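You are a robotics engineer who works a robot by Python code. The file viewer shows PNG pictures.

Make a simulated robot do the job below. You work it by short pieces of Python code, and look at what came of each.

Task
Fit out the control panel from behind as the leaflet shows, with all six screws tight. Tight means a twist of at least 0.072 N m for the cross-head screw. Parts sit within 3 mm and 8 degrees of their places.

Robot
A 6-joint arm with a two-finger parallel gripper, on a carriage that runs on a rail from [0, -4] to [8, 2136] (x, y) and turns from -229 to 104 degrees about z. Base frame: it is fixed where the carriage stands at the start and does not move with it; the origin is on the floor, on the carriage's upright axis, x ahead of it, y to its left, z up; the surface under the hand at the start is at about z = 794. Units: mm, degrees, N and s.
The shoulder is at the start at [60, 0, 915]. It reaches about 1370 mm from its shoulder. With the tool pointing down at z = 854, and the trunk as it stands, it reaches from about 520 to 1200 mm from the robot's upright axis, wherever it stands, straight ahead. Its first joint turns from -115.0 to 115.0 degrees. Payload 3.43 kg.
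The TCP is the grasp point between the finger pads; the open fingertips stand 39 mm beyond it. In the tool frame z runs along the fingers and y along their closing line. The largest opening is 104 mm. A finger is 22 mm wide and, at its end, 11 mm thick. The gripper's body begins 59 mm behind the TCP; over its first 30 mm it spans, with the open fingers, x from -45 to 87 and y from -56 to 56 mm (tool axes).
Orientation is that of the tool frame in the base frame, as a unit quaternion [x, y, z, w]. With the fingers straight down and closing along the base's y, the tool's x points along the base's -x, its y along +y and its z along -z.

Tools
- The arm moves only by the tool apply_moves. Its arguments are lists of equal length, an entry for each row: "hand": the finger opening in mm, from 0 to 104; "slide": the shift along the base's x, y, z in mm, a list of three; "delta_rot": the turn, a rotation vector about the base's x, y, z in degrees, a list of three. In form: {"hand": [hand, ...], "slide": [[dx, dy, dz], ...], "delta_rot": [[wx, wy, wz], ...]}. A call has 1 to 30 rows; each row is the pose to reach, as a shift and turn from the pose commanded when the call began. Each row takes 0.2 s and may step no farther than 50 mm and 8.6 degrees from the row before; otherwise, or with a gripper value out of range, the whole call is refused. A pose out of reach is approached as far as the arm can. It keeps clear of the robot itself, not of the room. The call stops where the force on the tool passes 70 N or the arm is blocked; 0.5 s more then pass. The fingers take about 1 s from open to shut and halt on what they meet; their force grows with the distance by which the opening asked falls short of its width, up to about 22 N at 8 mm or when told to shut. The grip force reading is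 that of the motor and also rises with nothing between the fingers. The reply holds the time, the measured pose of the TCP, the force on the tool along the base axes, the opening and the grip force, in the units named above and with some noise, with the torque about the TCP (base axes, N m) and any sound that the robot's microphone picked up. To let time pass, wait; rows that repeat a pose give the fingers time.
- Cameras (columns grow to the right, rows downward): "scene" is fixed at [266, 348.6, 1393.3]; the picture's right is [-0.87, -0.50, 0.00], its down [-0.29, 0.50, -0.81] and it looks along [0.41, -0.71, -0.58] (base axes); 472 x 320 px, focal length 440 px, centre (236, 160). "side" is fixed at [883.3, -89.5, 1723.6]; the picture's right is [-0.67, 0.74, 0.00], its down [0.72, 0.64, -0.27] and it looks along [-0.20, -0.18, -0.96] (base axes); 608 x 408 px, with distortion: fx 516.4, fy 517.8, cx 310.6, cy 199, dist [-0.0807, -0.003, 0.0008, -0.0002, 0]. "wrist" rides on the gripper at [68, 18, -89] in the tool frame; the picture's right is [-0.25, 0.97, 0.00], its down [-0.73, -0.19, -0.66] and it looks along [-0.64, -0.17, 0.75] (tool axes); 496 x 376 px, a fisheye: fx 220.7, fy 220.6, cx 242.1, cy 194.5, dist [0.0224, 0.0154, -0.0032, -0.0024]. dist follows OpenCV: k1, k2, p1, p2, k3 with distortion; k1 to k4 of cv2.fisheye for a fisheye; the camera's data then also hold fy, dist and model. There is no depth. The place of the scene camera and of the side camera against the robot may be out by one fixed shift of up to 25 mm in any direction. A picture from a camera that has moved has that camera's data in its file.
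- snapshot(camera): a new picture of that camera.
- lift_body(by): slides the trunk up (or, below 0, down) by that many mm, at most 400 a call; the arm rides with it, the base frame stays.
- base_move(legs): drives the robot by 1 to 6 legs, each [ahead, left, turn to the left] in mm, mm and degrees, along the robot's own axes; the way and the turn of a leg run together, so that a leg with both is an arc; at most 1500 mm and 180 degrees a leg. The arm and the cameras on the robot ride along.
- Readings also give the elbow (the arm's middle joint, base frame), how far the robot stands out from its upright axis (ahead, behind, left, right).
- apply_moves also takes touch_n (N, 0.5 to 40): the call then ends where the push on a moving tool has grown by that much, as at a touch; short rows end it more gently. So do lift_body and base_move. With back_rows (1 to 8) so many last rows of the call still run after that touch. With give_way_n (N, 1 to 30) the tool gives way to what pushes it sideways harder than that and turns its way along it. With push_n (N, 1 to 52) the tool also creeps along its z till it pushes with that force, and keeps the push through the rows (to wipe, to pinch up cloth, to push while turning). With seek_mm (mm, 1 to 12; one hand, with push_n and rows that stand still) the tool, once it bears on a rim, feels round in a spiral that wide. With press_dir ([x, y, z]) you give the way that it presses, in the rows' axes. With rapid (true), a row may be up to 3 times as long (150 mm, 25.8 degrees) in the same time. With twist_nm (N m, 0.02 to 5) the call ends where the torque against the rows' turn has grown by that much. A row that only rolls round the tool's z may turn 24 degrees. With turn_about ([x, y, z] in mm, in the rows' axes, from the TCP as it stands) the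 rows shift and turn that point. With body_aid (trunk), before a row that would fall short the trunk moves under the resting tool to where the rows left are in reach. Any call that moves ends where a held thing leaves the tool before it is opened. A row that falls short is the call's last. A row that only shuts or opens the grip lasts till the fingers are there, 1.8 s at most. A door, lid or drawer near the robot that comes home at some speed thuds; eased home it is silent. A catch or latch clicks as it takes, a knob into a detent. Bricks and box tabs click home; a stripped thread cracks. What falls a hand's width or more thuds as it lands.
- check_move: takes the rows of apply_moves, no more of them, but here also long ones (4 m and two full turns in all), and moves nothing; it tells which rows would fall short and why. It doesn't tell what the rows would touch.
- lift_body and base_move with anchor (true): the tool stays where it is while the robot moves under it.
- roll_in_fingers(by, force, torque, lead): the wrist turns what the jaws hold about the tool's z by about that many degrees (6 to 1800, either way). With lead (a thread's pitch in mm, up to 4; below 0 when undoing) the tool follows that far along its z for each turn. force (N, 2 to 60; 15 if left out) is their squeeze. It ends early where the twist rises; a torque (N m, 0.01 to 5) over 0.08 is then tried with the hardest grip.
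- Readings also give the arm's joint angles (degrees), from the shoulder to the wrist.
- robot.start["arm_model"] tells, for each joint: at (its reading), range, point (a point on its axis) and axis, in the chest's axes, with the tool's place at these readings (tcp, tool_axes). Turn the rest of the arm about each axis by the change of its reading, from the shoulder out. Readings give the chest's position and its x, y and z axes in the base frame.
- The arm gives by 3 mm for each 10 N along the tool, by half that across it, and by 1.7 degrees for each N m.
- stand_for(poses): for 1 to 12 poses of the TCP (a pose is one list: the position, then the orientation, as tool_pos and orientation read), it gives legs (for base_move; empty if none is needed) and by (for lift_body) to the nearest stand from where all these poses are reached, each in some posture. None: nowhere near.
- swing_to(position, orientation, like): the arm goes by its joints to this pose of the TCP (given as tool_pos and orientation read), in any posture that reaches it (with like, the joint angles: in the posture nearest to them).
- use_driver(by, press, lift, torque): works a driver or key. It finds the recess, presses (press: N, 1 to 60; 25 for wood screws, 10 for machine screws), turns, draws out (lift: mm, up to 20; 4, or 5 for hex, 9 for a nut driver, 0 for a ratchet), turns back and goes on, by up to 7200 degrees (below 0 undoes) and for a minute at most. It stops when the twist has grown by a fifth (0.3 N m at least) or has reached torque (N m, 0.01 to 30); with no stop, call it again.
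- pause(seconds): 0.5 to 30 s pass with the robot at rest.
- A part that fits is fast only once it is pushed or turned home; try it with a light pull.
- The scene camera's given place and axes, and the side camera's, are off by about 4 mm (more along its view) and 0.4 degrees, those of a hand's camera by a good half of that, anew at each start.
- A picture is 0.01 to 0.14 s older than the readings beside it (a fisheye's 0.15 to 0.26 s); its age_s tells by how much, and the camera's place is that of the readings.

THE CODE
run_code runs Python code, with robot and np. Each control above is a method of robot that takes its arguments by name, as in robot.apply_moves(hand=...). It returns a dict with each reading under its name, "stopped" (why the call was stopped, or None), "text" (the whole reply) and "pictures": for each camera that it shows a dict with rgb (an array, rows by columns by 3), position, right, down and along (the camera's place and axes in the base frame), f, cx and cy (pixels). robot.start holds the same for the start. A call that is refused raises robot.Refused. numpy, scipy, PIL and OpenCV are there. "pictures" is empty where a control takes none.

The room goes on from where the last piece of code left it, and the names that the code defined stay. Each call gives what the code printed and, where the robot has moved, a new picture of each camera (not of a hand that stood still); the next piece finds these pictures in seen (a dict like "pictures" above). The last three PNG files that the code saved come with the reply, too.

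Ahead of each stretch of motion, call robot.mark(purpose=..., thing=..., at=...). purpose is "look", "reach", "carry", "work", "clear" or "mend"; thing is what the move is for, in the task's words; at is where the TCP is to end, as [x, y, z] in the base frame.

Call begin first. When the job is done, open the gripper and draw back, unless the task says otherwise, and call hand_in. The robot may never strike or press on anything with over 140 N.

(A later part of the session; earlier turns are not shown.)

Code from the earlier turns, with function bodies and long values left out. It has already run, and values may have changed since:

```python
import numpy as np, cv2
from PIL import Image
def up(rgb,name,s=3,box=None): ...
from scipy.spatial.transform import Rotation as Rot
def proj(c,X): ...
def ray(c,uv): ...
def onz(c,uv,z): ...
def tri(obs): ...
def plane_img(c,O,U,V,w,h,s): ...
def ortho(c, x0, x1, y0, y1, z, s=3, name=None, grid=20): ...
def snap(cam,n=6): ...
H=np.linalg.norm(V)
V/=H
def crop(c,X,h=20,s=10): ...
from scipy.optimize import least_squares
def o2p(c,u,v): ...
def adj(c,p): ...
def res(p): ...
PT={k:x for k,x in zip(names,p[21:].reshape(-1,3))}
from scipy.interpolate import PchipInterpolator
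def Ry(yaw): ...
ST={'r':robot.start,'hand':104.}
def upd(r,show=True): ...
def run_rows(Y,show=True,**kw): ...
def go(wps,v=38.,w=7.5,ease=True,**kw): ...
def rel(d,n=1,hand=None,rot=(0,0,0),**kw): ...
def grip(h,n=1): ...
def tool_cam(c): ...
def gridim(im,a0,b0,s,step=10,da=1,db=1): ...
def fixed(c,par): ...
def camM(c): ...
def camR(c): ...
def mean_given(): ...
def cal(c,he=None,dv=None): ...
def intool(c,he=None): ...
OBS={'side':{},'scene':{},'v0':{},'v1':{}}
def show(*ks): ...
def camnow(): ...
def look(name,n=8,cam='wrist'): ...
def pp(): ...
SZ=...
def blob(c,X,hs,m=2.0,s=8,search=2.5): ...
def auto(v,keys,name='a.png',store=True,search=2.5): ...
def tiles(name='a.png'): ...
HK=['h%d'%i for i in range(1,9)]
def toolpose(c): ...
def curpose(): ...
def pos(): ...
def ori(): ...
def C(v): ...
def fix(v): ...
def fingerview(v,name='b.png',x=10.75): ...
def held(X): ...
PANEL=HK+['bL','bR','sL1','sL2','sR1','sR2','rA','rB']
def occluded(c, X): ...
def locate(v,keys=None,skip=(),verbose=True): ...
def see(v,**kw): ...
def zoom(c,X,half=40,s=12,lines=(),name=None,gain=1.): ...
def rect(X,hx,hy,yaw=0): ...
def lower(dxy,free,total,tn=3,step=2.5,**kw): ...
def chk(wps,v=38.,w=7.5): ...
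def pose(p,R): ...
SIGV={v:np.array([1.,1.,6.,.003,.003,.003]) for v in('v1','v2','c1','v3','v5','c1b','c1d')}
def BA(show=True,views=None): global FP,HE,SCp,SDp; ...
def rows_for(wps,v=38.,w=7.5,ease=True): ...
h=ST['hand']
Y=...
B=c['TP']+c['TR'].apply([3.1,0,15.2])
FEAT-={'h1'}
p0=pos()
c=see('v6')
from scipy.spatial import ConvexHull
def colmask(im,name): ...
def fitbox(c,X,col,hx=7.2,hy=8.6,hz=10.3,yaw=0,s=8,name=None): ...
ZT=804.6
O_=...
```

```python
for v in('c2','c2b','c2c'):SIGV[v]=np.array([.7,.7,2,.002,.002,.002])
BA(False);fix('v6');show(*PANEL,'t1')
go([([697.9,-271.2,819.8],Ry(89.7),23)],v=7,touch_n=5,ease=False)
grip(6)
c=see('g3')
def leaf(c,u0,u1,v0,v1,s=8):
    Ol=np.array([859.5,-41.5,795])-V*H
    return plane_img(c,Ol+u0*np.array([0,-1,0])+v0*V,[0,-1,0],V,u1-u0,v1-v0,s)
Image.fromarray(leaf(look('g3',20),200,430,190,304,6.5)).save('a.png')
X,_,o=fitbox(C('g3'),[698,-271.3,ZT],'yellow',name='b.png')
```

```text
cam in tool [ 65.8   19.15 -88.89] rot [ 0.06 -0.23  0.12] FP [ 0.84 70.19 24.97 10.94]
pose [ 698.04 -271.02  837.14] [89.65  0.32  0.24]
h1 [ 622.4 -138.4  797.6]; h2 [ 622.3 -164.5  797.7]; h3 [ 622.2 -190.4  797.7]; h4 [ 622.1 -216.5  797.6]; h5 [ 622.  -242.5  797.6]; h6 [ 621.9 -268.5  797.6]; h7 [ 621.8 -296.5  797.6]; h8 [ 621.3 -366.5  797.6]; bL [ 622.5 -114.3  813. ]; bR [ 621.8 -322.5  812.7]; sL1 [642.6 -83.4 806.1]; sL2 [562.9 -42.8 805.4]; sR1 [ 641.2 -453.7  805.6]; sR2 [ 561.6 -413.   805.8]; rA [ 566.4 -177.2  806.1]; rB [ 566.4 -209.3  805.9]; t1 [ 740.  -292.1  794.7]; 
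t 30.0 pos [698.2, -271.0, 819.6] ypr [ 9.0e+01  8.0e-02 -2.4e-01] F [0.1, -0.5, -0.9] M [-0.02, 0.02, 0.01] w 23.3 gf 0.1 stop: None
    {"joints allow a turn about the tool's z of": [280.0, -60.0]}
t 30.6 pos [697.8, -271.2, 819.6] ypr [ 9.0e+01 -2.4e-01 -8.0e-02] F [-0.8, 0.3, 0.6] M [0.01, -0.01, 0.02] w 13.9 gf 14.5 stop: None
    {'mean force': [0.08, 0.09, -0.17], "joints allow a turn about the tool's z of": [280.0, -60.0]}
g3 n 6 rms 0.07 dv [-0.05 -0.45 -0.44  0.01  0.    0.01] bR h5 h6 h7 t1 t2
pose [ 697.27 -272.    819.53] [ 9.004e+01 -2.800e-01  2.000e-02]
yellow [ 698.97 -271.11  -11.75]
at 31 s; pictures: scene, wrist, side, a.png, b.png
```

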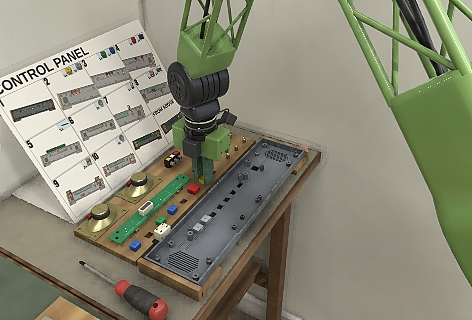

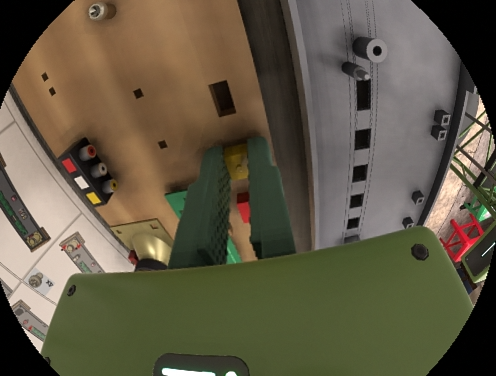

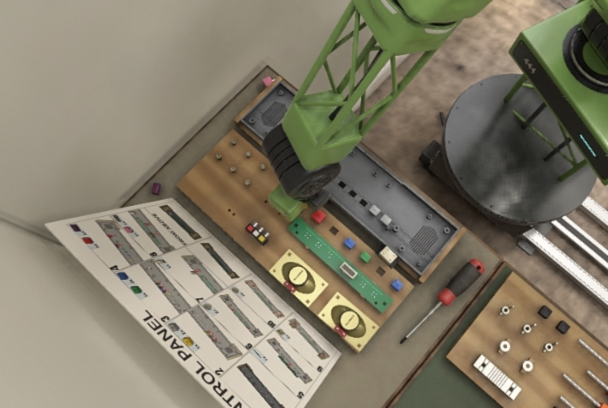

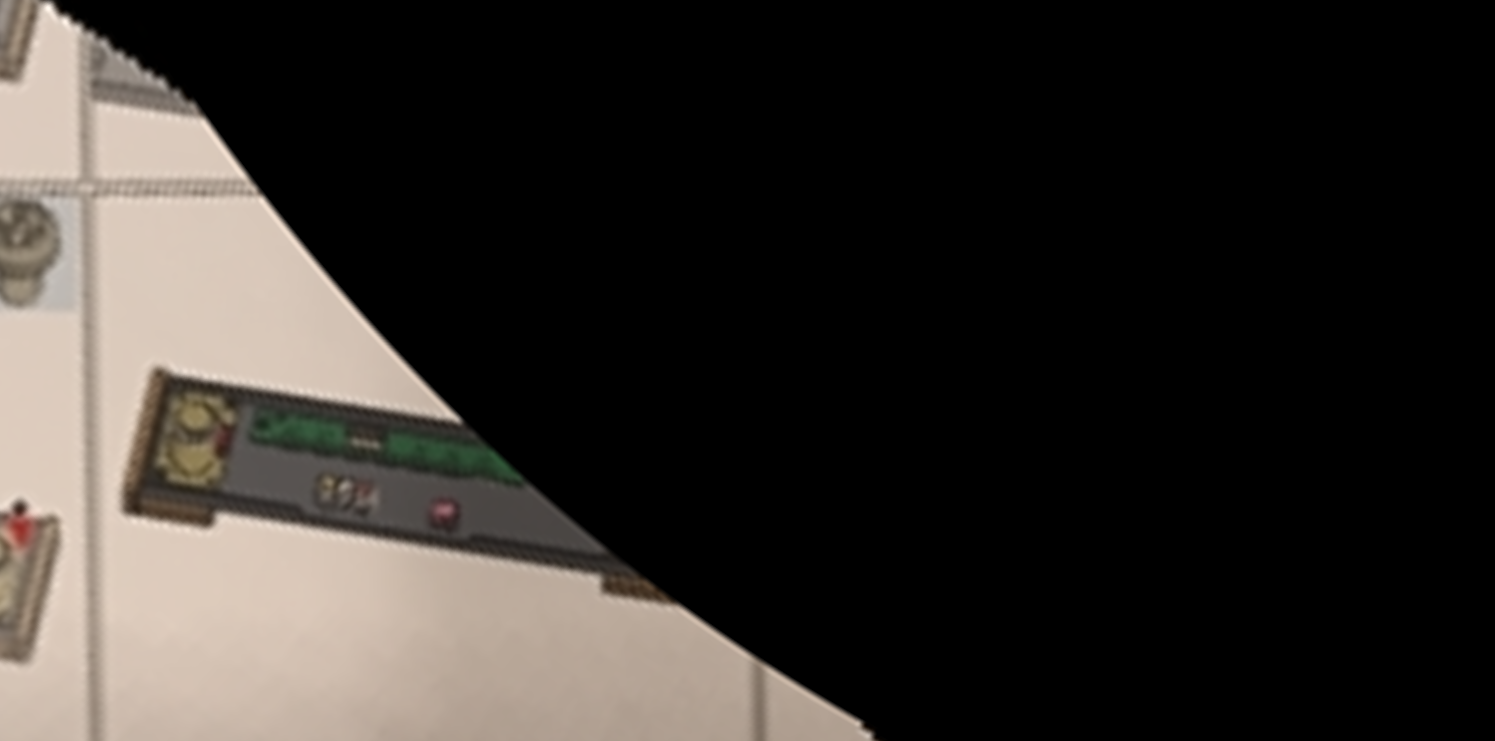

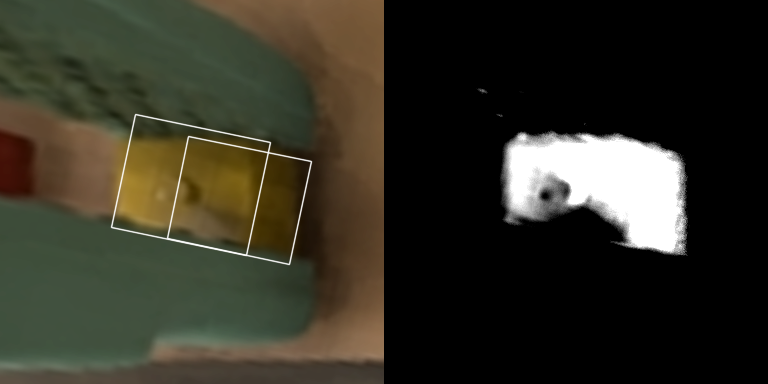

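```python
ZT=805.1;ZS=807.9
def carry(to,R,zc=853,zh=834,v=30):
    p0=pos();to=np.array(to[:2]);d=to-p0[:2];u=d/np.linalg.norm(d);Ld=np.linalg.norm(d)
    return go([(p0+[0,0,14],None,None),(np.r_[p0[:2]+u*min(14,Ld*.2),zc],None,None),(np.r_[to-u*min(14,Ld*.2),zc],R,None),(np.r_[to,zh+6],None,None),(np.r_[to,zh],None,None)],v=v)
def seat(v,hole,off,zs=ZS,tn=6,tries=3):
    c=see(v,skip=[hole]);B=c['TP']+c['TR'].apply(off);d=(PT[hole]-B)[:2];drop=B[2]-zs
    print('corr',np.round(d,2),'drop',round(drop,1))
    if np.abs(d).max()>3: print('large');return
    lower(d,max(drop-9,1),drop+1.8,tn=tn)
    c=see(v+'b',skip=[hole]);B=c['TP']+c['TR'].apply(off);print('top',np.round(B,2),'err',np.round(B-np.r_[PT[hole][:2],zs],2))
    zoom(c,B,45,10,name='a.png',gain=1.4);return B[2]-zs
off=np.array([-0.9,0,819.53-ZT])
robot.mark(purpose='carry',thing='yellow button',at=[622.2,-191.3,822.5])
carry([622.2,-191.3],Ry(89.7))
seat('c3','h3',off)
```

```text
t 32.5 pos [622.2, -189.8, 834.9] ypr [89.51  0.   -0.  ] F [-0.2, -0.9, 0.6] M [0.04, 0.01, 0.02] w 13.9 gf 21.9 stop: None
    {"joints allow a turn about the tool's z of": [280.0, -60.0]}
c3 n 8 rms 0.23 dv [ 0.35 -1.71  0.29 -0.07  0.02 -0.07] h4 h5 h6 p3 p4 rA rB t1
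pose [ 622.43 -191.06  834.67] [ 8.945e+01  1.100e-01 -7.000e-02]
corr [-0.19 -0.27] drop 12.3
t 34.4 pos [622.5, -190.9, 823.0] ypr [89.51  0.   -0.  ] F [-0.7, 0.2, 0.0] M [-0.03, -0.02, 0.02] w 13.9 gf 21.9 stop: stopped in row 6: the force on the tool changed by as much as was asked; the commanded pose now lies on the row's line, as far along as the tool got
    {"joints allow a turn about the tool's z of": [280.0, -60.0], 'stopped in row 6': "the force on the tool changed by as much as was asked; the commanded pose now lies on the row's line, as far along as the tool got"}
c3b n 8 rms 0.19 dv [ 0.74 -0.74 -0.35 -0.04  0.07 -0.09] h4 h5 h6 p3 p4 rA rB t1
pose [ 622.73 -191.8   822.44] [ 8.945e+01  7.000e-02 -2.000e-02]
top [ 622.72 -190.9   808.  ] err [ 0.5  -0.45  0.1 ]
at 34 s; pictures: scene, wrist, side, a.png
```

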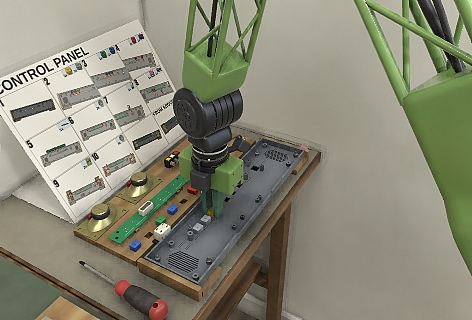

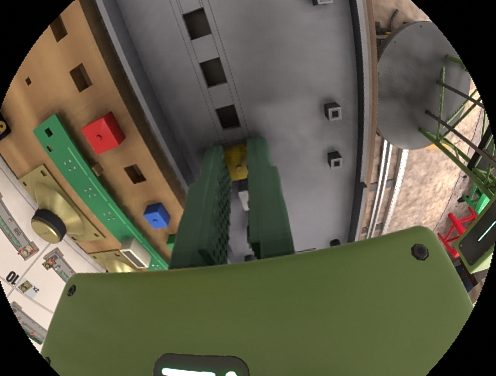

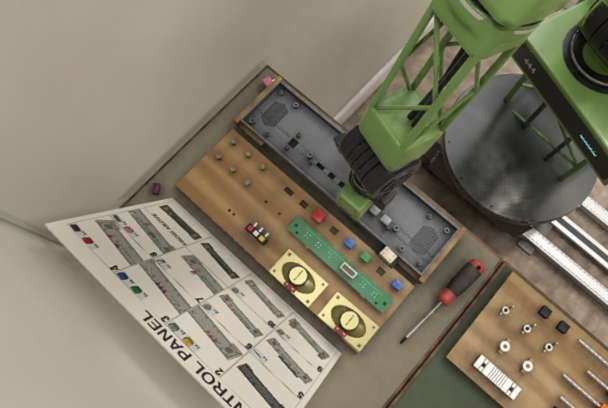

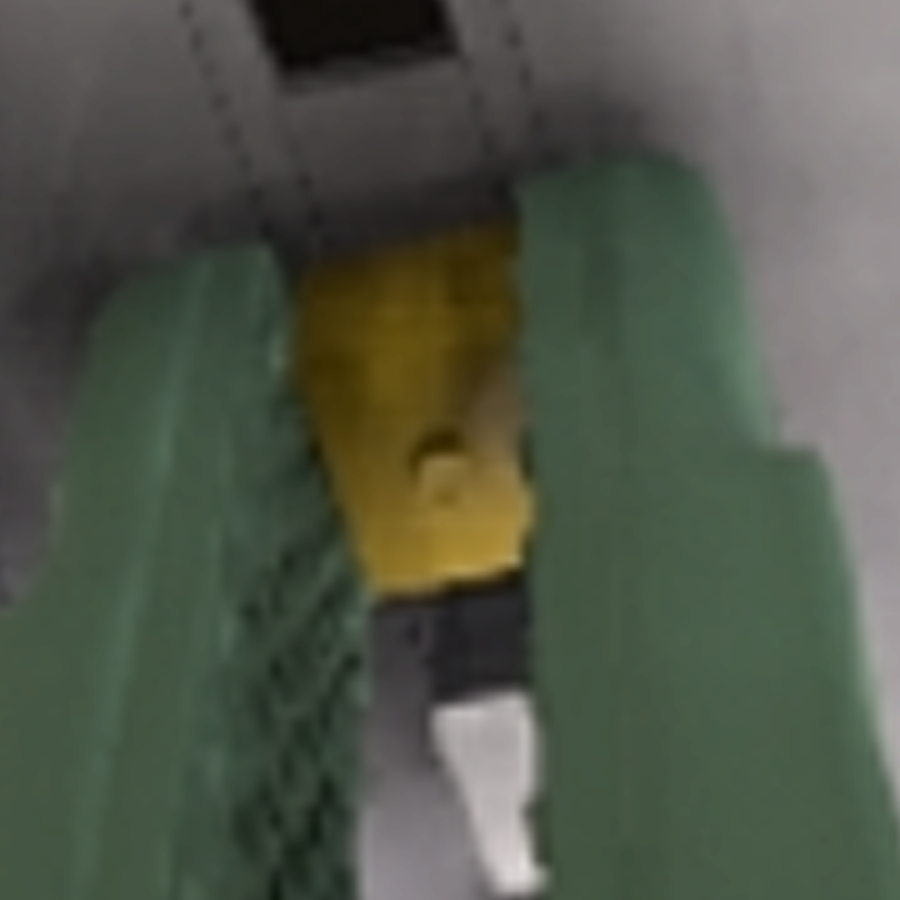

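```python
FEAT-={'h3'}
def release_to(thing,X,R,w_rel=19,w_app=23,zh=836,zc=846,nxt=''):
    p0=pos();robot.mark(purpose='clear',thing=thing,at=list(p0+[0,0,22]));grip(w_rel)
    p0=pos();robot.mark(purpose='reach',thing=nxt,at=[X[0],X[1],819.7])
    to=np.array(X[:2]);d=to-p0[:2];u=d/np.linalg.norm(d)
    go([(p0+[0,0,14],None,w_rel),(np.r_[p0[:2]+u*14,zc],None,w_app),(np.r_[to-u*14,zc],R,w_app),(np.r_[to,zh],None,w_app)],v=32)
def pick(v,X,col,dy=0,hx=7.2,hy=8.6,w=6,zg=819.7):
    c=see(v);Xf,yw,o1=fitbox(c,[X[0],X[1],ZT],col,hx,hy)
    go([([X[0],Xf[1]+dy,zg],None,None)],v=7,touch_n=5,ease=False)
    if ST['r']['stopped']: return None
    grip(w);c=see(v+'g');Xg,yw,o2=fitbox(c,[X[0],Xf[1],ZT],col,hx,hy)
    Image.fromarray(np.vstack([o1,o2])).save('b.png')
    off=c['TR'].inv().apply(Xg-c['TP']);off[1]=0;print('off',np.round(off,2));return off
release_to('yellow button',[697.7,-160],Ry(89.7),nxt='blue button')
off=pick('v7',[697.7,-160],'blue')
```

```text
t 35.0 pos [622.5, -190.8, 823.0] ypr [89.51  0.   -0.  ] F [0.2, 0.7, 1.1] M [-0.02, -0.03, -0.01] w 18.9 gf 0.1 stop: None
    {'mean force': [-0.04, 0.08, -0.08], "joints allow a turn about the tool's z of": [280.0, -60.0]}
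t 36.6 pos [700.0, -161.3, 835.0] ypr [89.51  0.   -0.  ] F [-0.1, 0.1, 0.3] M [0.0, 0.01, -0.03] w 23.0 gf 0.1 stop: None
    {"joints allow a turn about the tool's z of": [270.0, -70.0]}
v7 n 6 rms 0.21 dv [-2.18 -0.73  1.74  0.07 -0.01 -0.08] bL h4 p3 p4 rA rB
pose [ 696.68 -161.94  836.88] [8.943e+01 4.000e-02 6.000e-02]
blue [ 697.9  -159.45   -3.02]
t 38.2 pos [697.8, -158.0, 820.3] ypr [89.51  0.   -0.  ] F [-0.7, -0.4, 0.4] M [-0.01, 0.0, -0.01] w 23.0 gf 0.1 stop: stopped in row 3: the force on the tool changed by as much as was asked; the commanded pose now lies on the row's line, as far along as the tool got
    {"joints allow a turn about the tool's z of": [270.0, -70.0], 'stopped in row 3': "the force on the tool changed by as much as was asked; the commanded pose now lies on the row's line, as far along as the tool got"}
at 38 s; pictures: scene, wrist, side
```

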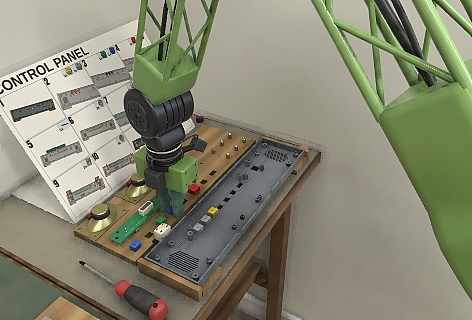

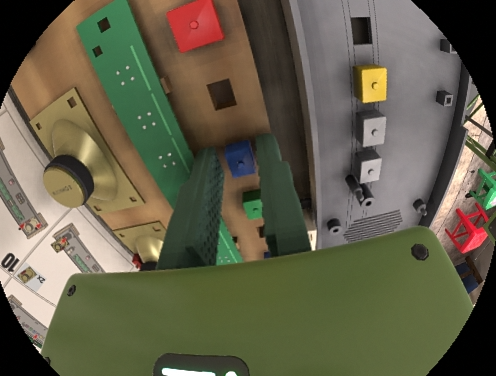

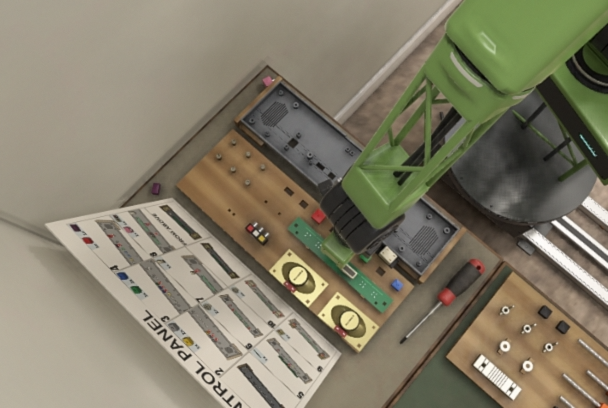

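```python
def rows_for(wps,v=38.,w=7.5,ease=True):
    p0,r0=pos(),ori();Ps=[p0];Rv=[np.zeros(3)];Hs=[ST['hand']]
    for P_,R_,H_ in wps:
        Ps.append(np.array(P_,float) if P_ is not None else Ps[-1])
        if R_ is None: Rv.append(Rv[-1])
        else:
            rv=(R_*r0.inv()).as_rotvec(degrees=True);n=np.linalg.norm(rv)
            if n>1e-6:
                alt=rv*(1-360/n)
                if np.linalg.norm(alt-Rv[-1])<np.linalg.norm(rv-Rv[-1]): rv=alt
            Rv.append(rv)
        Hs.append(Hs[-1] if H_ is None else H_)
    Ps=np.array(Ps)-p0;Rv=np.array(Rv);Hs=np.array(Hs,float)
    d=np.maximum(np.maximum(np.linalg.norm(np.diff(Ps,axis=0),axis=1)/v,np.linalg.norm(np.diff(Rv,axis=0),axis=1)/w),0.3)
    T=np.r_[0,np.cumsum(d)];f=PchipInterpolator(T,np.c_[Ps,Rv,Hs]);L=T[-1]
    if ease:
        tail=np.array([.6,.3,.1,.012,.001]);head=np.array([.5])
        n=max(0,int(np.ceil(L-tail.sum()-head.sum())));st=np.r_[head,np.ones(n),tail]
        if L<1: st=np.array([.55,.33,.1,.015,.001])
    else: st=np.ones(max(1,int(np.ceil(L-1e-6))))
    while True:
        Y=f(np.cumsum(st)/st.sum()*L);Z=np.vstack([np.zeros(7),Y])
        dr=(Rot.from_rotvec(Z[1:,3:6],degrees=True)*Rot.from_rotvec(Z[:-1,3:6],degrees=True).inv()).magnitude()*180/np.pi
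        if np.linalg.norm(np.diff(Z[:,:3],axis=0),axis=1).max()<49 and dr.max()<8.45: break
        st=np.r_[st[:1],1,st[1:]]
    return Y
SIGV['v7']=np.array([2,2,3,.002,.002,.002])
grip(6);c=see('v7g');Xg,yw,o2=fitbox(c,[697.7,-159.5,ZT],'blue',name='b.png')
off=c['TR'].inv().apply(Xg-c['TP']);off[1]=0;print('off',np.round(off,2))
def tgt(hole,off,R,zs=ZS): return np.r_[PT[hole][:2],zs]-R.apply(off)
if abs(off[0])<3 and ST['r']['grip_width']>13:
    T_=tgt('h4',off,Ry(89.7));robot.mark(purpose='carry',thing='blue button',at=list(T_))
    carry(T_,Ry(89.7),zh=T_[2]+11.5);seat('c4','h4',off)
```

```text
t 39.0 pos [697.6, -157.9, 820.3] ypr [89.51  0.   -0.  ] F [0.0, -0.2, -0.1] M [-0.01, 0.02, 0.01] w 13.9 gf 16.0 stop: None
    {'mean force': [-0.46, -0.01, -0.09], "joints allow a turn about the tool's z of": [270.0, -70.0]}
v7g n 4 rms 0.26 dv [ 0.96 -0.41 -0.47  0.03 -0.04 -0.09] h4 p3 p4 rA
pose [ 698.58 -158.45  818.65] [ 8.943e+01 -0.000e+00  1.000e-02]
blue [ 700.78 -159.68  -11.18]
off [ 1.21  0.   13.55]
t 40.9 pos [622.4, -215.5, 833.0] ypr [90.    0.32 -0.32] F [-0.7, -0.5, 0.7] M [-0.03, 0.01, 0.0] w 13.9 gf 15.4 stop: None
    {"joints allow a turn about the tool's z of": [280.0, -60.0]}
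c4 n 7 rms 0.21 dv [-0.35  0.72  0.28 -0.    0.05 -0.02] h5 h6 p3 p4 rA rB t1
pose [ 622.03 -214.56  833.35] [90.    0.37 -0.29]
corr [ 0.19 -0.65] drop 11.9
t 42.7 pos [621.9, -214.5, 822.3] ypr [90.    0.32 -0.32] F [-0.4, 0.1, 1.2] M [-0.01, 0.0, -0.02] w 13.9 gf 15.4 stop: stopped in row 6: the force on the tool changed by as much as was asked; the commanded pose now lies on the row's line, as far along as the tool got
    {"joints allow a turn about the tool's z of": [280.0, -60.0], 'stopped in row 6': "the force on the tool changed by as much as was asked; the commanded pose now lies on the row's line, as far along as the tool got"}
c4b n 7 rms 0.17 dv [ 0.72 -0.01 -0.13  0.01  0.05  0.02] h5 h6 p3 p4 rA rB t1
pose [ 622.63 -214.55  821.39] [89.99  0.35 -0.28]
top [ 622.55 -215.82  807.85] err [ 0.42  0.66 -0.05]
at 43 s; pictures: scene, wrist, side, b.png, a.png
```

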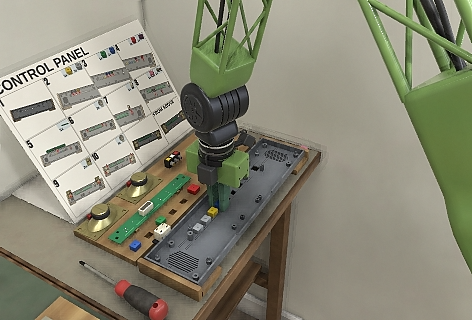

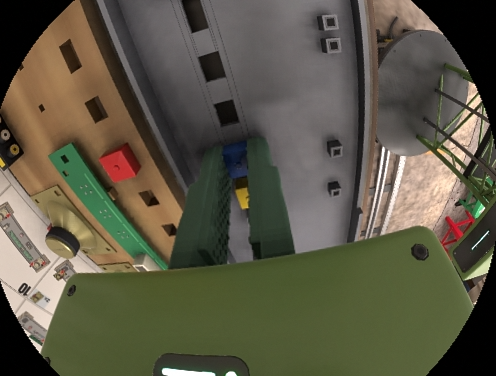

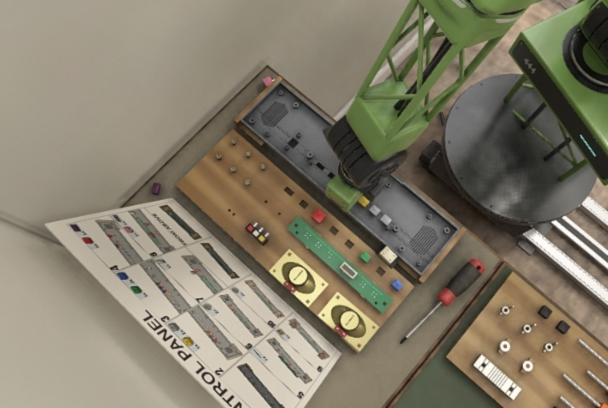

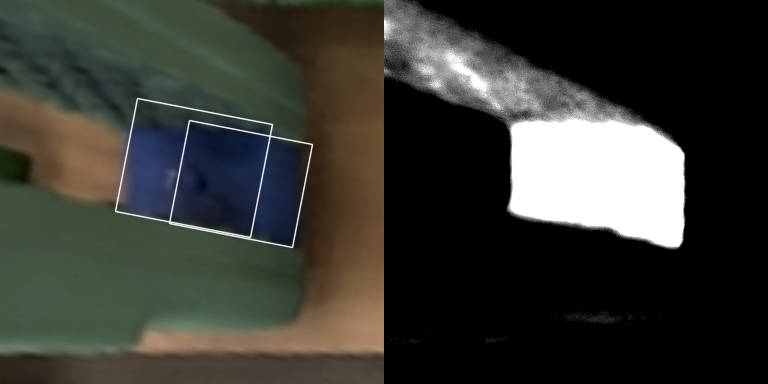

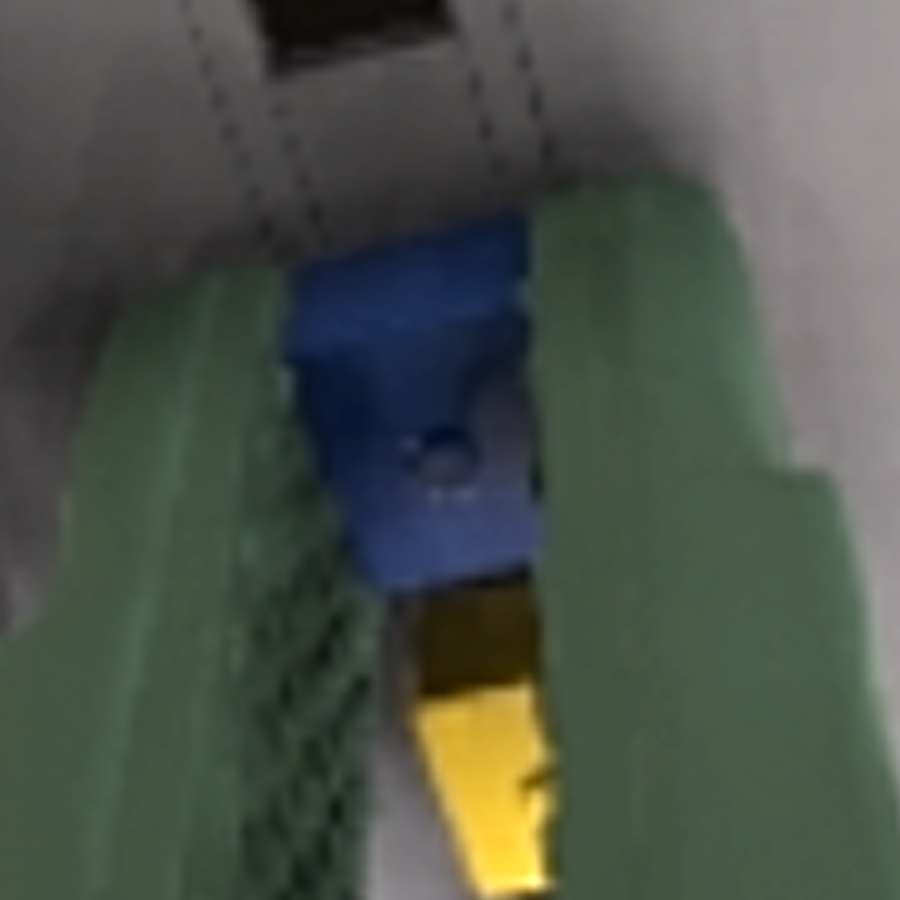

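```python
FEAT-={'h4'}
u3=lambda u,v,s=3:(np.array([u,v])+.5)/s-.5
PT['wA']=tri([(C('v3'),u3(393,290)),(C('v5'),u3(675,114))])[0];PT['wB']=tri([(C('v3'),u3(451,410)),(C('v5'),u3(723,289))])[0]
SZ['wA']=SZ['wB']=(1.7,1.7);show('wA','wB','jA','jB','t3','t4')
def addfeat(keys,views,search=1.8):
    for v in views:
        c=C(v)
        for k in keys:
            hx,hy=SZ[k];cs=[PT[k]+[a*(hx+1),b*(hy+1),0] for a in(-1,1) for b in(-1,1)];uv=proj(c,np.array(cs))
            if uv.min()<2 or uv[:,0].max()>493 or uv[:,1].max()>373 or np.hypot(*(uv-[c['cx'],c['cy']]).T).max()>250: continue
            d=PT[k]-c['position']
            if -d[2]/np.linalg.norm(d)<0.5 or any(occluded(c,X) for X in cs): continue
            Y,con,im=blob(c,PT[k],SZ[k],search=search)
            if Y is not None and con>0.42 and np.linalg.norm(Y-PT[k])<search: OBS[v][k]=proj(c,Y);print(v,k,np.round((Y-PT[k])[:2],1),end='; ')
    print()
addfeat(['wA','wB','jA','jB','t3','t4'],['v0','v3','v4','v5','g2','c1','c1c','v6','g3','c3','c3b','c4','c4b','c2'])
BA(False);FEAT|={'wA','wB','jA','jB','t3','t4'};show('wA','wB','jA','jB','t3','t4','h5','h6','h7','h8','p1','p2','p3','p4');fix('c4b')
release_to('blue button',[698,-48.2],Ry(89.7),nxt='second blue button')
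c=see('v8');Xf,yw,o1=fitbox(c,[698,-48.2,ZT],'blue',name='b.png')
```

```text
wA [ 604.5 -366.5  812.4]; wB [ 638.5 -366.9  812.4]; jA [ 564.2 -268.1  805.1]; jB [ 564.2 -279.   805.3]; t3 [ 796.9 -354.   794.8]; t4 [ 797.  -364.6  794.5]; 
v0 wA [ 0.3 -0.3]; v0 wB [ 0.3 -0.2]; v0 jA [-0.   0.2]; v0 jB [-0.1  0. ]; v3 wA [ 0.2 -0.2]; v3 wB [0.2 0. ]; v4 wA [ 0.2 -0.2]; v4 wB [0.2 0.1]; v5 wA [ 0.1 -0. ]; v5 wB [0.2 0.2]; g2 wA [ 0.1 -0. ]; g2 wB [0.2 0.2]; c1 jA [ 0.1 -0.3]; c1 jB [-0.  -0.2]; c1c jA [ 0.1 -0.3]; c1c jB [ 0.  -0.3]; v6 jA [-1.1  0.8]; v6 jB [-0.9  0.5]; v6 t3 [-0.4  0.4]; v6 t4 [-0.4  0. ]; g3 jA [-1.2  0.7]; g3 jB [-1.   0.5]; g3 t3 [-0.4  0.4]; g3 t4 [-0.4  0. ]; c4 jA [-0.5  0.5]; c4 jB [-0.5  0.2]; c4b jA [-0.5  0.4]; c4b jB [-0.6  0.2]; 
cam in tool [ 66.05  19.29 -89.14] rot [ 0.13 -0.22  0.12] FP [ 0.92 70.35 24.98 11.04]
wA [ 604.5 -366.5  813.5]; wB [ 638.4 -366.7  813.4]; jA [ 563.9 -267.9  806.4]; jB [ 563.9 -278.9  806.4]; t3 [ 796.5 -353.7  795.2]; t4 [ 796.8 -364.7  794.8]; h5 [ 621.8 -242.6  798.2]; h6 [ 621.7 -268.6  798.2]; h7 [ 621.6 -296.6  798.2]; h8 [ 621.1 -366.4  798.4]; p1 [737.3 -44.8 804.5]; p2 [746.7 -56.8 804.2]; p3 [ 745.8 -243.1  804.7]; p4 [ 736.8 -253.2  804.2]; 
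pose [ 622.47 -214.35  821.42] [90.01  0.31 -0.25]
t 43.3 pos [621.9, -214.5, 822.3] ypr [90.    0.32 -0.32] F [-0.5, 0.8, 0.0] M [0.02, 0.0, 0.0] w 19.3 gf 0.1 stop: None
    {'mean force': [-0.23, -0.08, 0.5], "joints allow a turn about the tool's z of": [280.0, -60.0]}
t 45.6 pos [699.3, -49.2, 836.2] ypr [ 9.016e+01 -2.400e-01 -8.000e-02] F [-0.3, -0.5, 0.6] M [0.0, 0.0, -0.01] w 23.2 gf 0.1 stop: None
    {"joints allow a turn about the tool's z of": [260.0, -80.0]}
v8 n 4 rms 0.19 dv [-0.4   0.46  0.95 -0.01 -0.05 -0.09] bL p2 sL1 sL2
pose [698.61 -48.69 836.68] [90.   -0.25 -0.1 ]
blue [697.92 -48.12  -2.92]
at 46 s; pictures: scene, wrist, side, b.png
```

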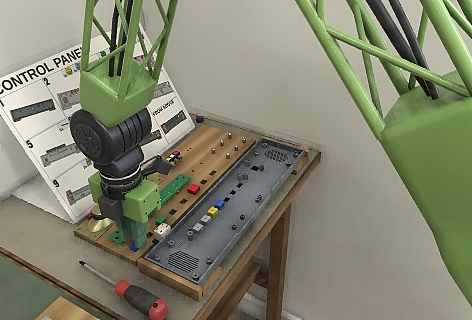

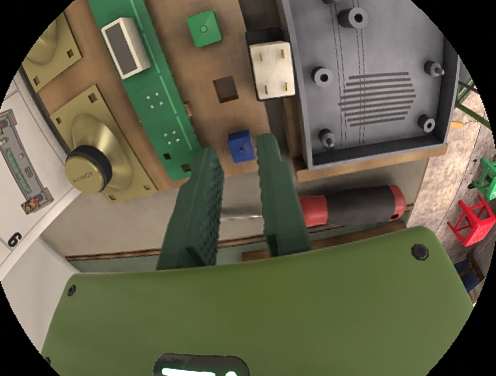

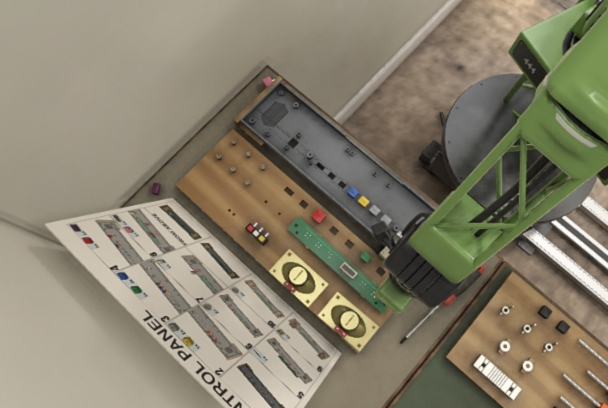

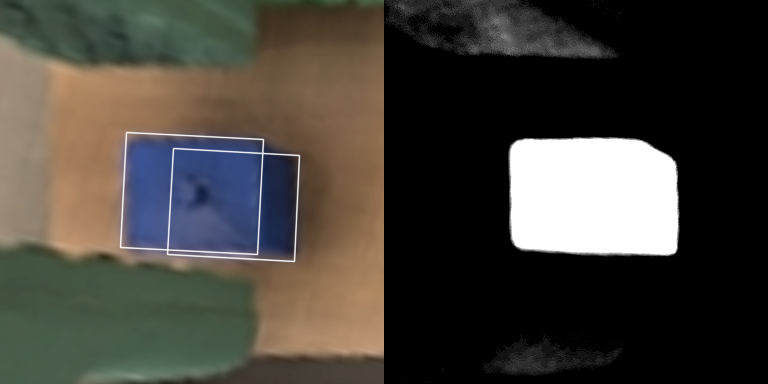

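```python
def levels():
    global ZT,ZS,ZTR,ZFL
    ZTR=np.mean([PT[k][2] for k in('t1','t2','t3')]);ZFL=np.mean([PT[k][2] for k in HK[2:]]);ZT=ZTR+10.3;ZS=ZFL+10.3
levels();print(ZTR,ZFL)
def seat(v,hole,off,zs=None,tn=6):
    zs=ZS if zs is None else zs
    c=see(v,skip=[hole]);B=c['TP']+c['TR'].apply(off);d=(PT[hole]-B)[:2];drop=B[2]-zs
    print('corr',np.round(d,2),'drop',round(drop,1))
    if np.abs(d).max()>3: print('large');return
    lower(d,max(drop-9,1),drop+1.8,tn=tn)
    c=see(v+'b',skip=[hole]);B=c['TP']+c['TR'].apply(off);print('top',np.round(B,2),'err',np.round(B-np.r_[PT[hole][:2],zs],2))
    zoom(c,B,45,10,name='a.png',gain=1.4);return B[2]-zs
def tgt(hole,off,R,zs=None): return np.r_[PT[hole][:2],ZS if zs is None else zs]-R.apply(off)
def take(v,Xf,col,dy=0,hx=7.2,hy=8.6,w=6,dz=25.8):
    go([([Xf[0],Xf[1]+dy,ZTR+dz],None,None)],v=7,touch_n=5,ease=False)
    if pos()[2]>ZTR+dz+3: print('stopped high');return None
    grip(w);c=see(v+'g');Xg,yw,o2=fitbox(c,[Xf[0],Xf[1],ZT],col,hx,hy,name='b.png')
    off=c['TR'].inv().apply(Xg-c['TP']);off[1]=0;print('off',np.round(off,2));return off
off=take('v8',[697.8,-48.2],'blue')
if off is not None and abs(off[0])<3 and ST['r']['grip_width']>13:
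    T_=tgt('h5',off,Ry(89.7));robot.mark(purpose='carry',thing='blue button',at=list(T_))
    p0=pos()
    go([(p0+[0,0,15],None,None),(p0+[-3,-14,38],None,None),([660,-130,864],None,None),(T_+[3,18,28],Ry(89.7),None),(T_+[0,0,17],None,None),(T_+[0,0,11.5],None,None)],v=32)
    seat('c5','h5',off)
```

```text
795.1944956509254 798.2063133664082
t 46.7 pos [698.9, -48.4, 820.7] ypr [ 9.0e+01 -2.4e-01 -8.0e-02] F [0.6, 0.4, 0.6] M [0.01, -0.01, 0.01] w 23.2 gf 0.1 stop: None
    {"joints allow a turn about the tool's z of": [260.0, -80.0]}
t 47.5 pos [698.8, -48.4, 820.7] ypr [89.51 -0.16 -0.16] F [-0.6, -0.7, -1.0] M [0.02, -0.01, 0.0] w 14.0 gf 19.0 stop: None
    {'mean force': [-0.41, -0.06, 0.09], "joints allow a turn about the tool's z of": [260.0, -80.0]}
v8g n 4 rms 0.24 dv [ 0.07  0.67 -0.07  0.01 -0.1  -0.02] bL p2 sL1 sL2
pose [698.22 -47.63 820.44] [89.47 -0.22 -0.16]
blue [700.69 -48.44 -11.66]
off [ 0.75  0.   14.96]
t 50.5 pos [623.8, -242.2, 835.9] ypr [90.   -0.16  0.16] F [0.4, -0.6, 0.2] M [0.0, 0.04, 0.01] w 14.0 gf 19.0 stop: None
    {"joints allow a turn about the tool's z of": [280.0, -60.0]}
c5 n 10 rms 0.12 dv [-0.76 -0.12 -1.12 -0.04  0.04  0.02] bR h6 h7 jA jB p3 p4 rB t1 t2
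pose [ 622.18 -242.8   835.  ] [ 9.0e+01 -1.3e-01  8.0e-02]
corr [-0.4   0.96] drop 11.5
t 52.5 pos [621.5, -241.6, 823.2] ypr [90.    0.    0.49] F [-0.4, 0.4, 0.7] M [0.02, 0.0, 0.02] w 14.0 gf 19.7 stop: stopped in row 6: the force on the tool changed by as much as was asked; the commanded pose now lies on the row's line, as far along as the tool got
    {"joints allow a turn about the tool's z of": [280.0, -60.0], 'stopped in row 6': "the force on the tool changed by as much as was asked; the commanded pose now lies on the row's line, as far along as the tool got"}
c5b n 10 rms 0.12 dv [-0.12 -0.27 -0.19 -0.04  0.06  0.  ] bR h6 h7 jA jB p3 p4 rB t1 t2
pose [ 621.41 -241.62  823.44] [8.999e+01 8.000e-02 4.700e-01]
top [ 621.39 -242.25  808.48] err [-0.43  0.31 -0.03]
at 52 s; pictures: scene, wrist, side, b.png, a.png
```

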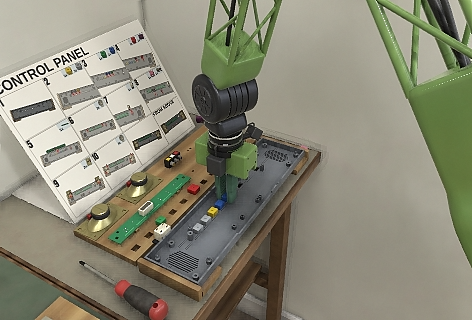

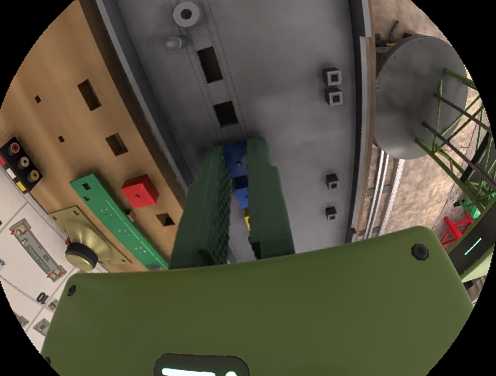

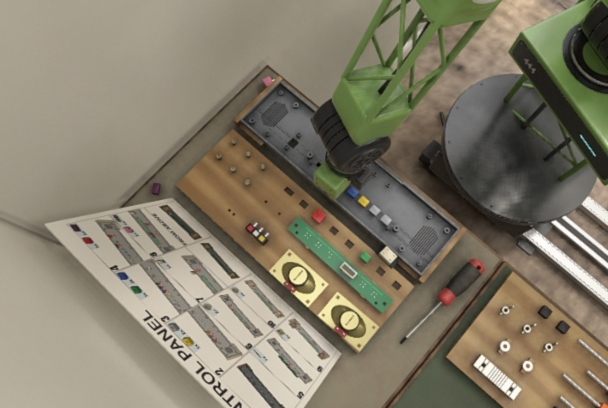

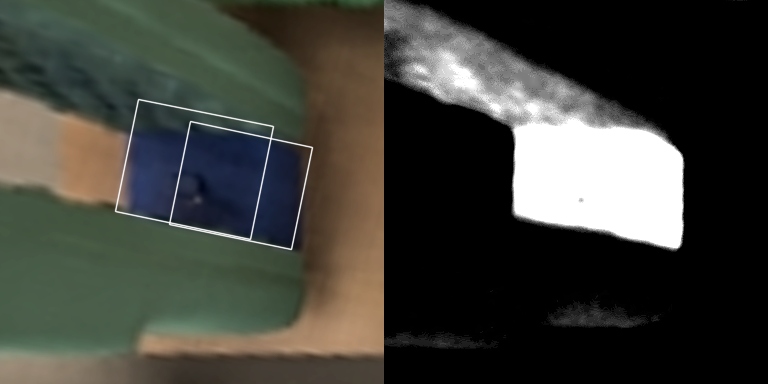

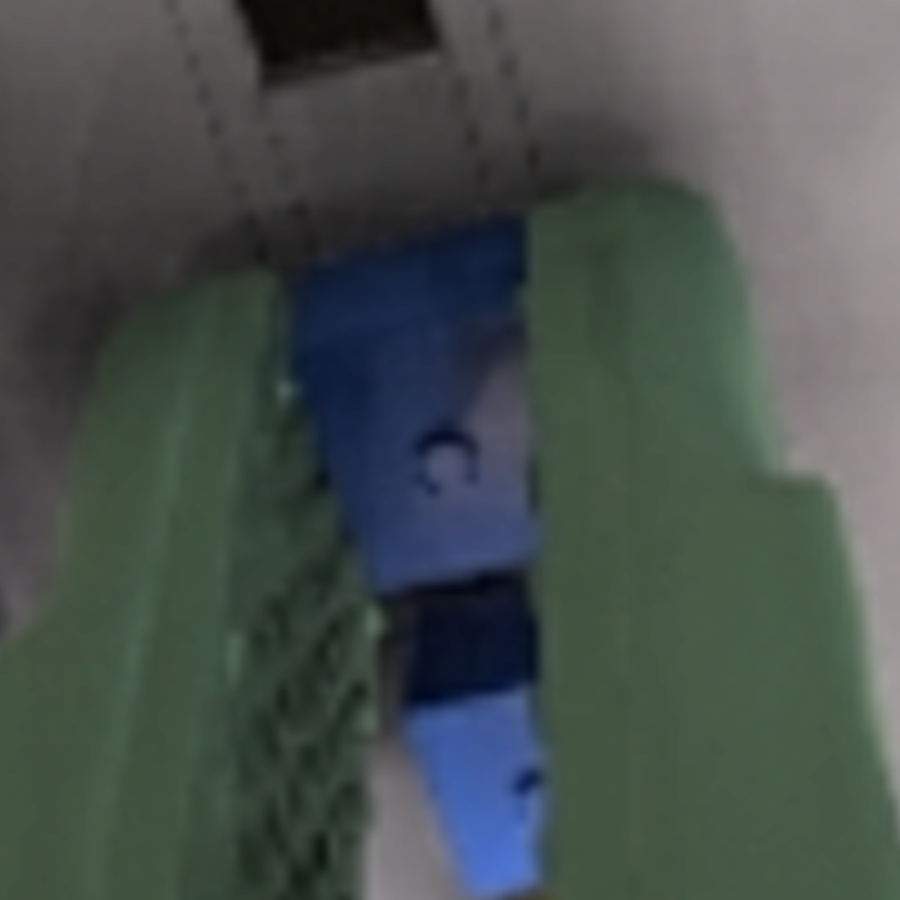

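```python
FEAT-={'h5'}
Image.fromarray(np.hstack([ortho(C(v),645,715,-140,-65,819.5,7,None,10) for v in('v8g','v2','c1c')])).save('a.png')
Image.fromarray(np.hstack([ortho(C(v),645,715,-140,-65,800,7,None,10) for v in('v8g','v2','v4')])).save('b.png')
Image.fromarray(np.hstack([zoom(C('v8g'),[671,-92,808],45,9,gain=1.5),zoom(C('v7g'),[671,-92,808],45,9,gain=1.5)])).save('c.png')
fitbox(C('v8g'),[697.8,-122.7,ZT],'green');
```

```text
green [ 6.9755e+02 -1.2261e+02 -3.4000e-01]
at 52 s; pictures: a.png, b.png, c.png
```

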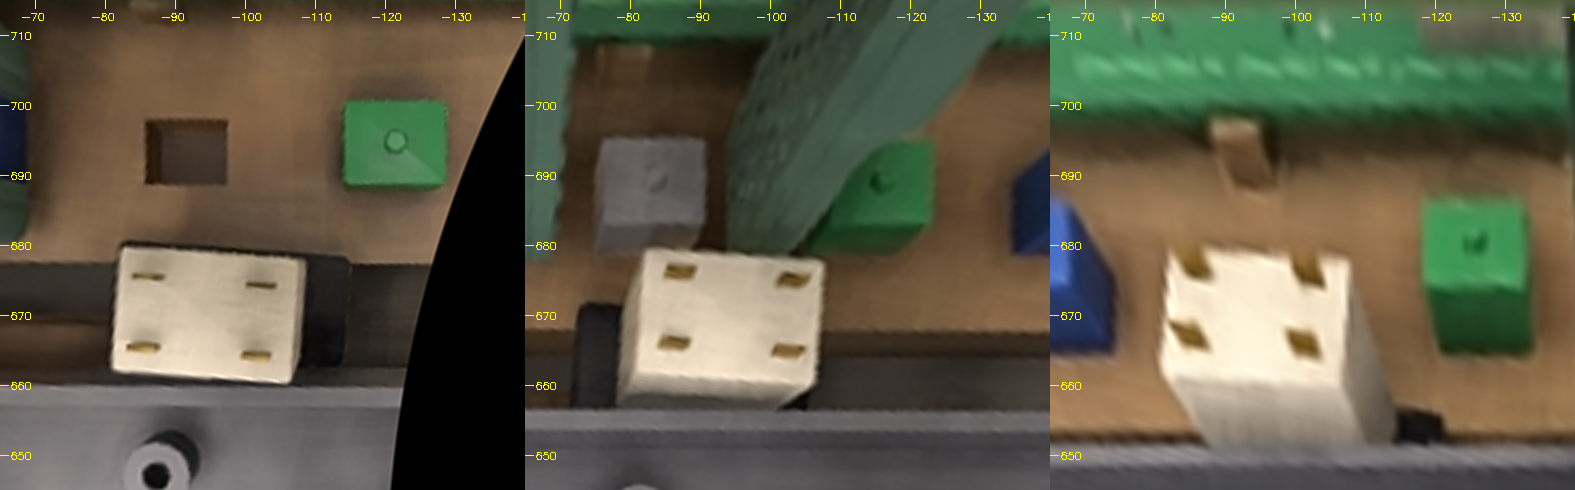

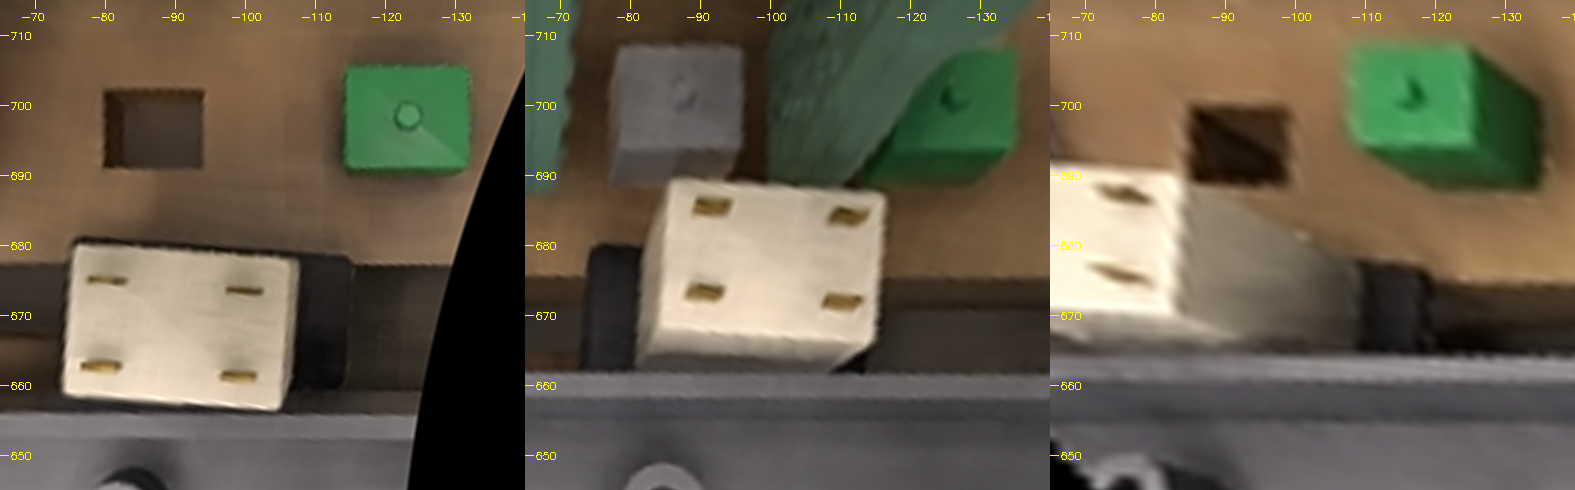

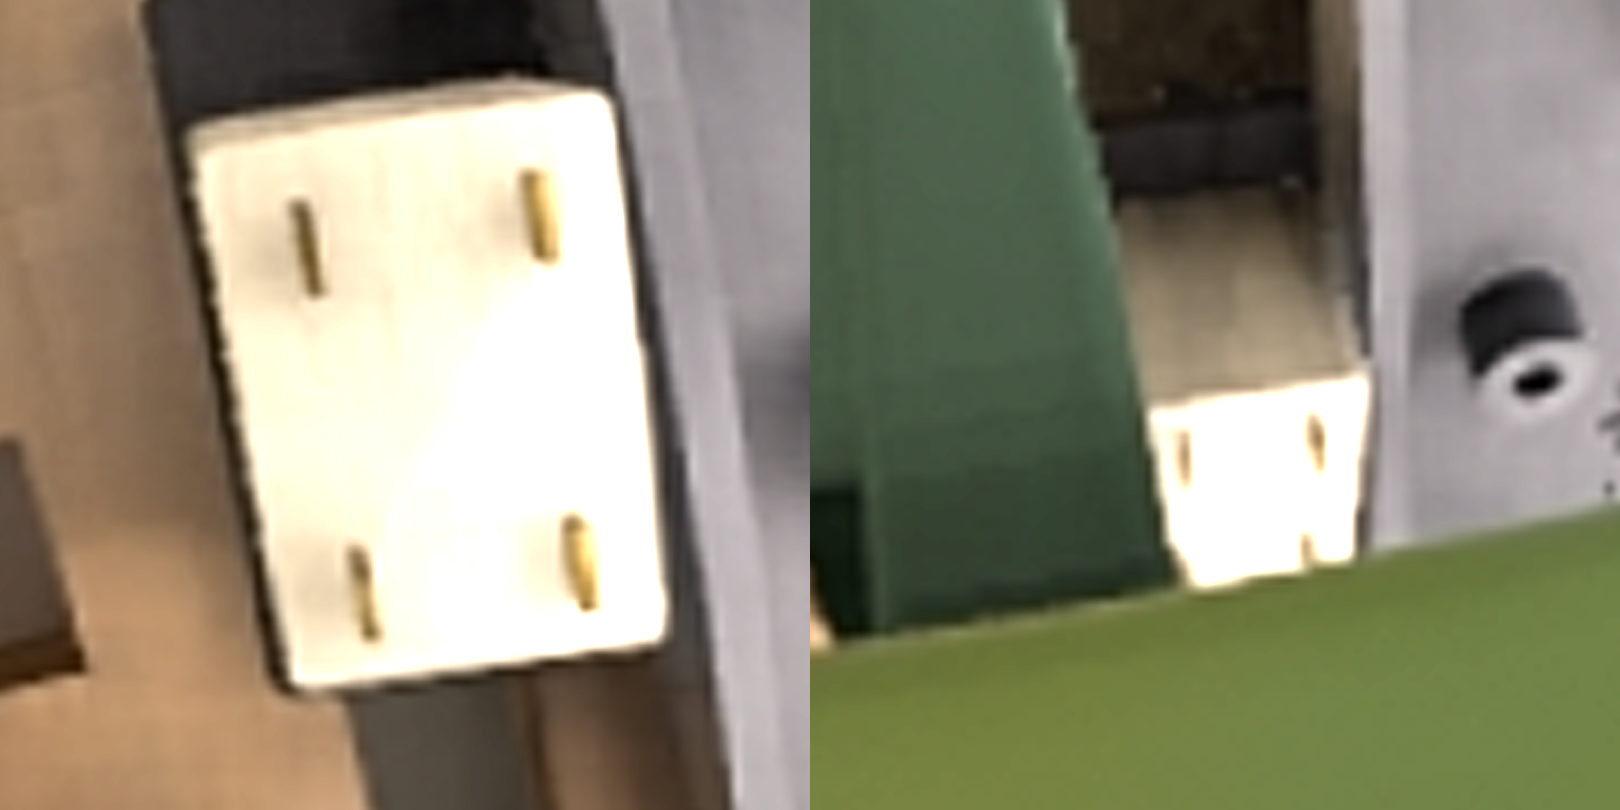

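```python
release_to('blue button',[697.6,-127.6],Ry(89.7),nxt='green button',w_app=22,zh=837)
c=see('v9');Xf,yw,o1=fitbox(c,[697.6,-122.6,ZT],'green',name='c.png')
off=take('v9',[697.6,-122.6],'green',dy=-5)
print(off)
```

```text
t 53.0 pos [621.5, -241.7, 823.2] ypr [90.    0.    0.49] F [0.4, 0.5, -0.5] M [0.01, 0.03, 0.0] w 18.8 gf 0.1 stop: None
    {'mean force': [0.16, 0.31, 0.1], "joints allow a turn about the tool's z of": [280.0, -60.0]}
t 55.3 pos [697.2, -128.6, 836.4] ypr [89.6   0.16 -0.16] F [-1.1, 0.6, 1.6] M [0.02, 0.01, 0.04] w 22.1 gf 0.0 stop: None
    {"joints allow a turn about the tool's z of": [270.0, -70.0]}
v9 n 3 rms 0.16 dv [-1.02  0.93  0.44  0.09 -0.03  0.15] bL rA sL1
pose [ 696.27 -127.98  836.28] [ 8.973e+01  8.000e-02 -1.300e-01]
green [ 697.69 -122.19   -1.47]
t 56.4 pos [698.7, -126.5, 821.8] ypr [89.6   0.16 -0.16] F [0.6, 0.2, 0.4] M [0.01, -0.01, 0.0] w 22.1 gf 0.0 stop: None
    {"joints allow a turn about the tool's z of": [270.0, -70.0]}
t 57.0 pos [698.5, -126.5, 821.9] ypr [89.6   0.16 -0.16] F [-0.3, 0.5, -0.3] M [0.0, 0.0, -0.01] w 14.0 gf 15.6 stop: None
    {'mean force': [0.24, 0.0, -0.25], "joints allow a turn about the tool's z of": [270.0, -70.0]}
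too few ['bL', 'sL1']
green [ 697.94 -121.55    6.93]
off [-5.21  0.   16.65]
[-5.20653162  0.         16.65047473]
at 57 s; pictures: scene, wrist, side, c.png, b.png
```

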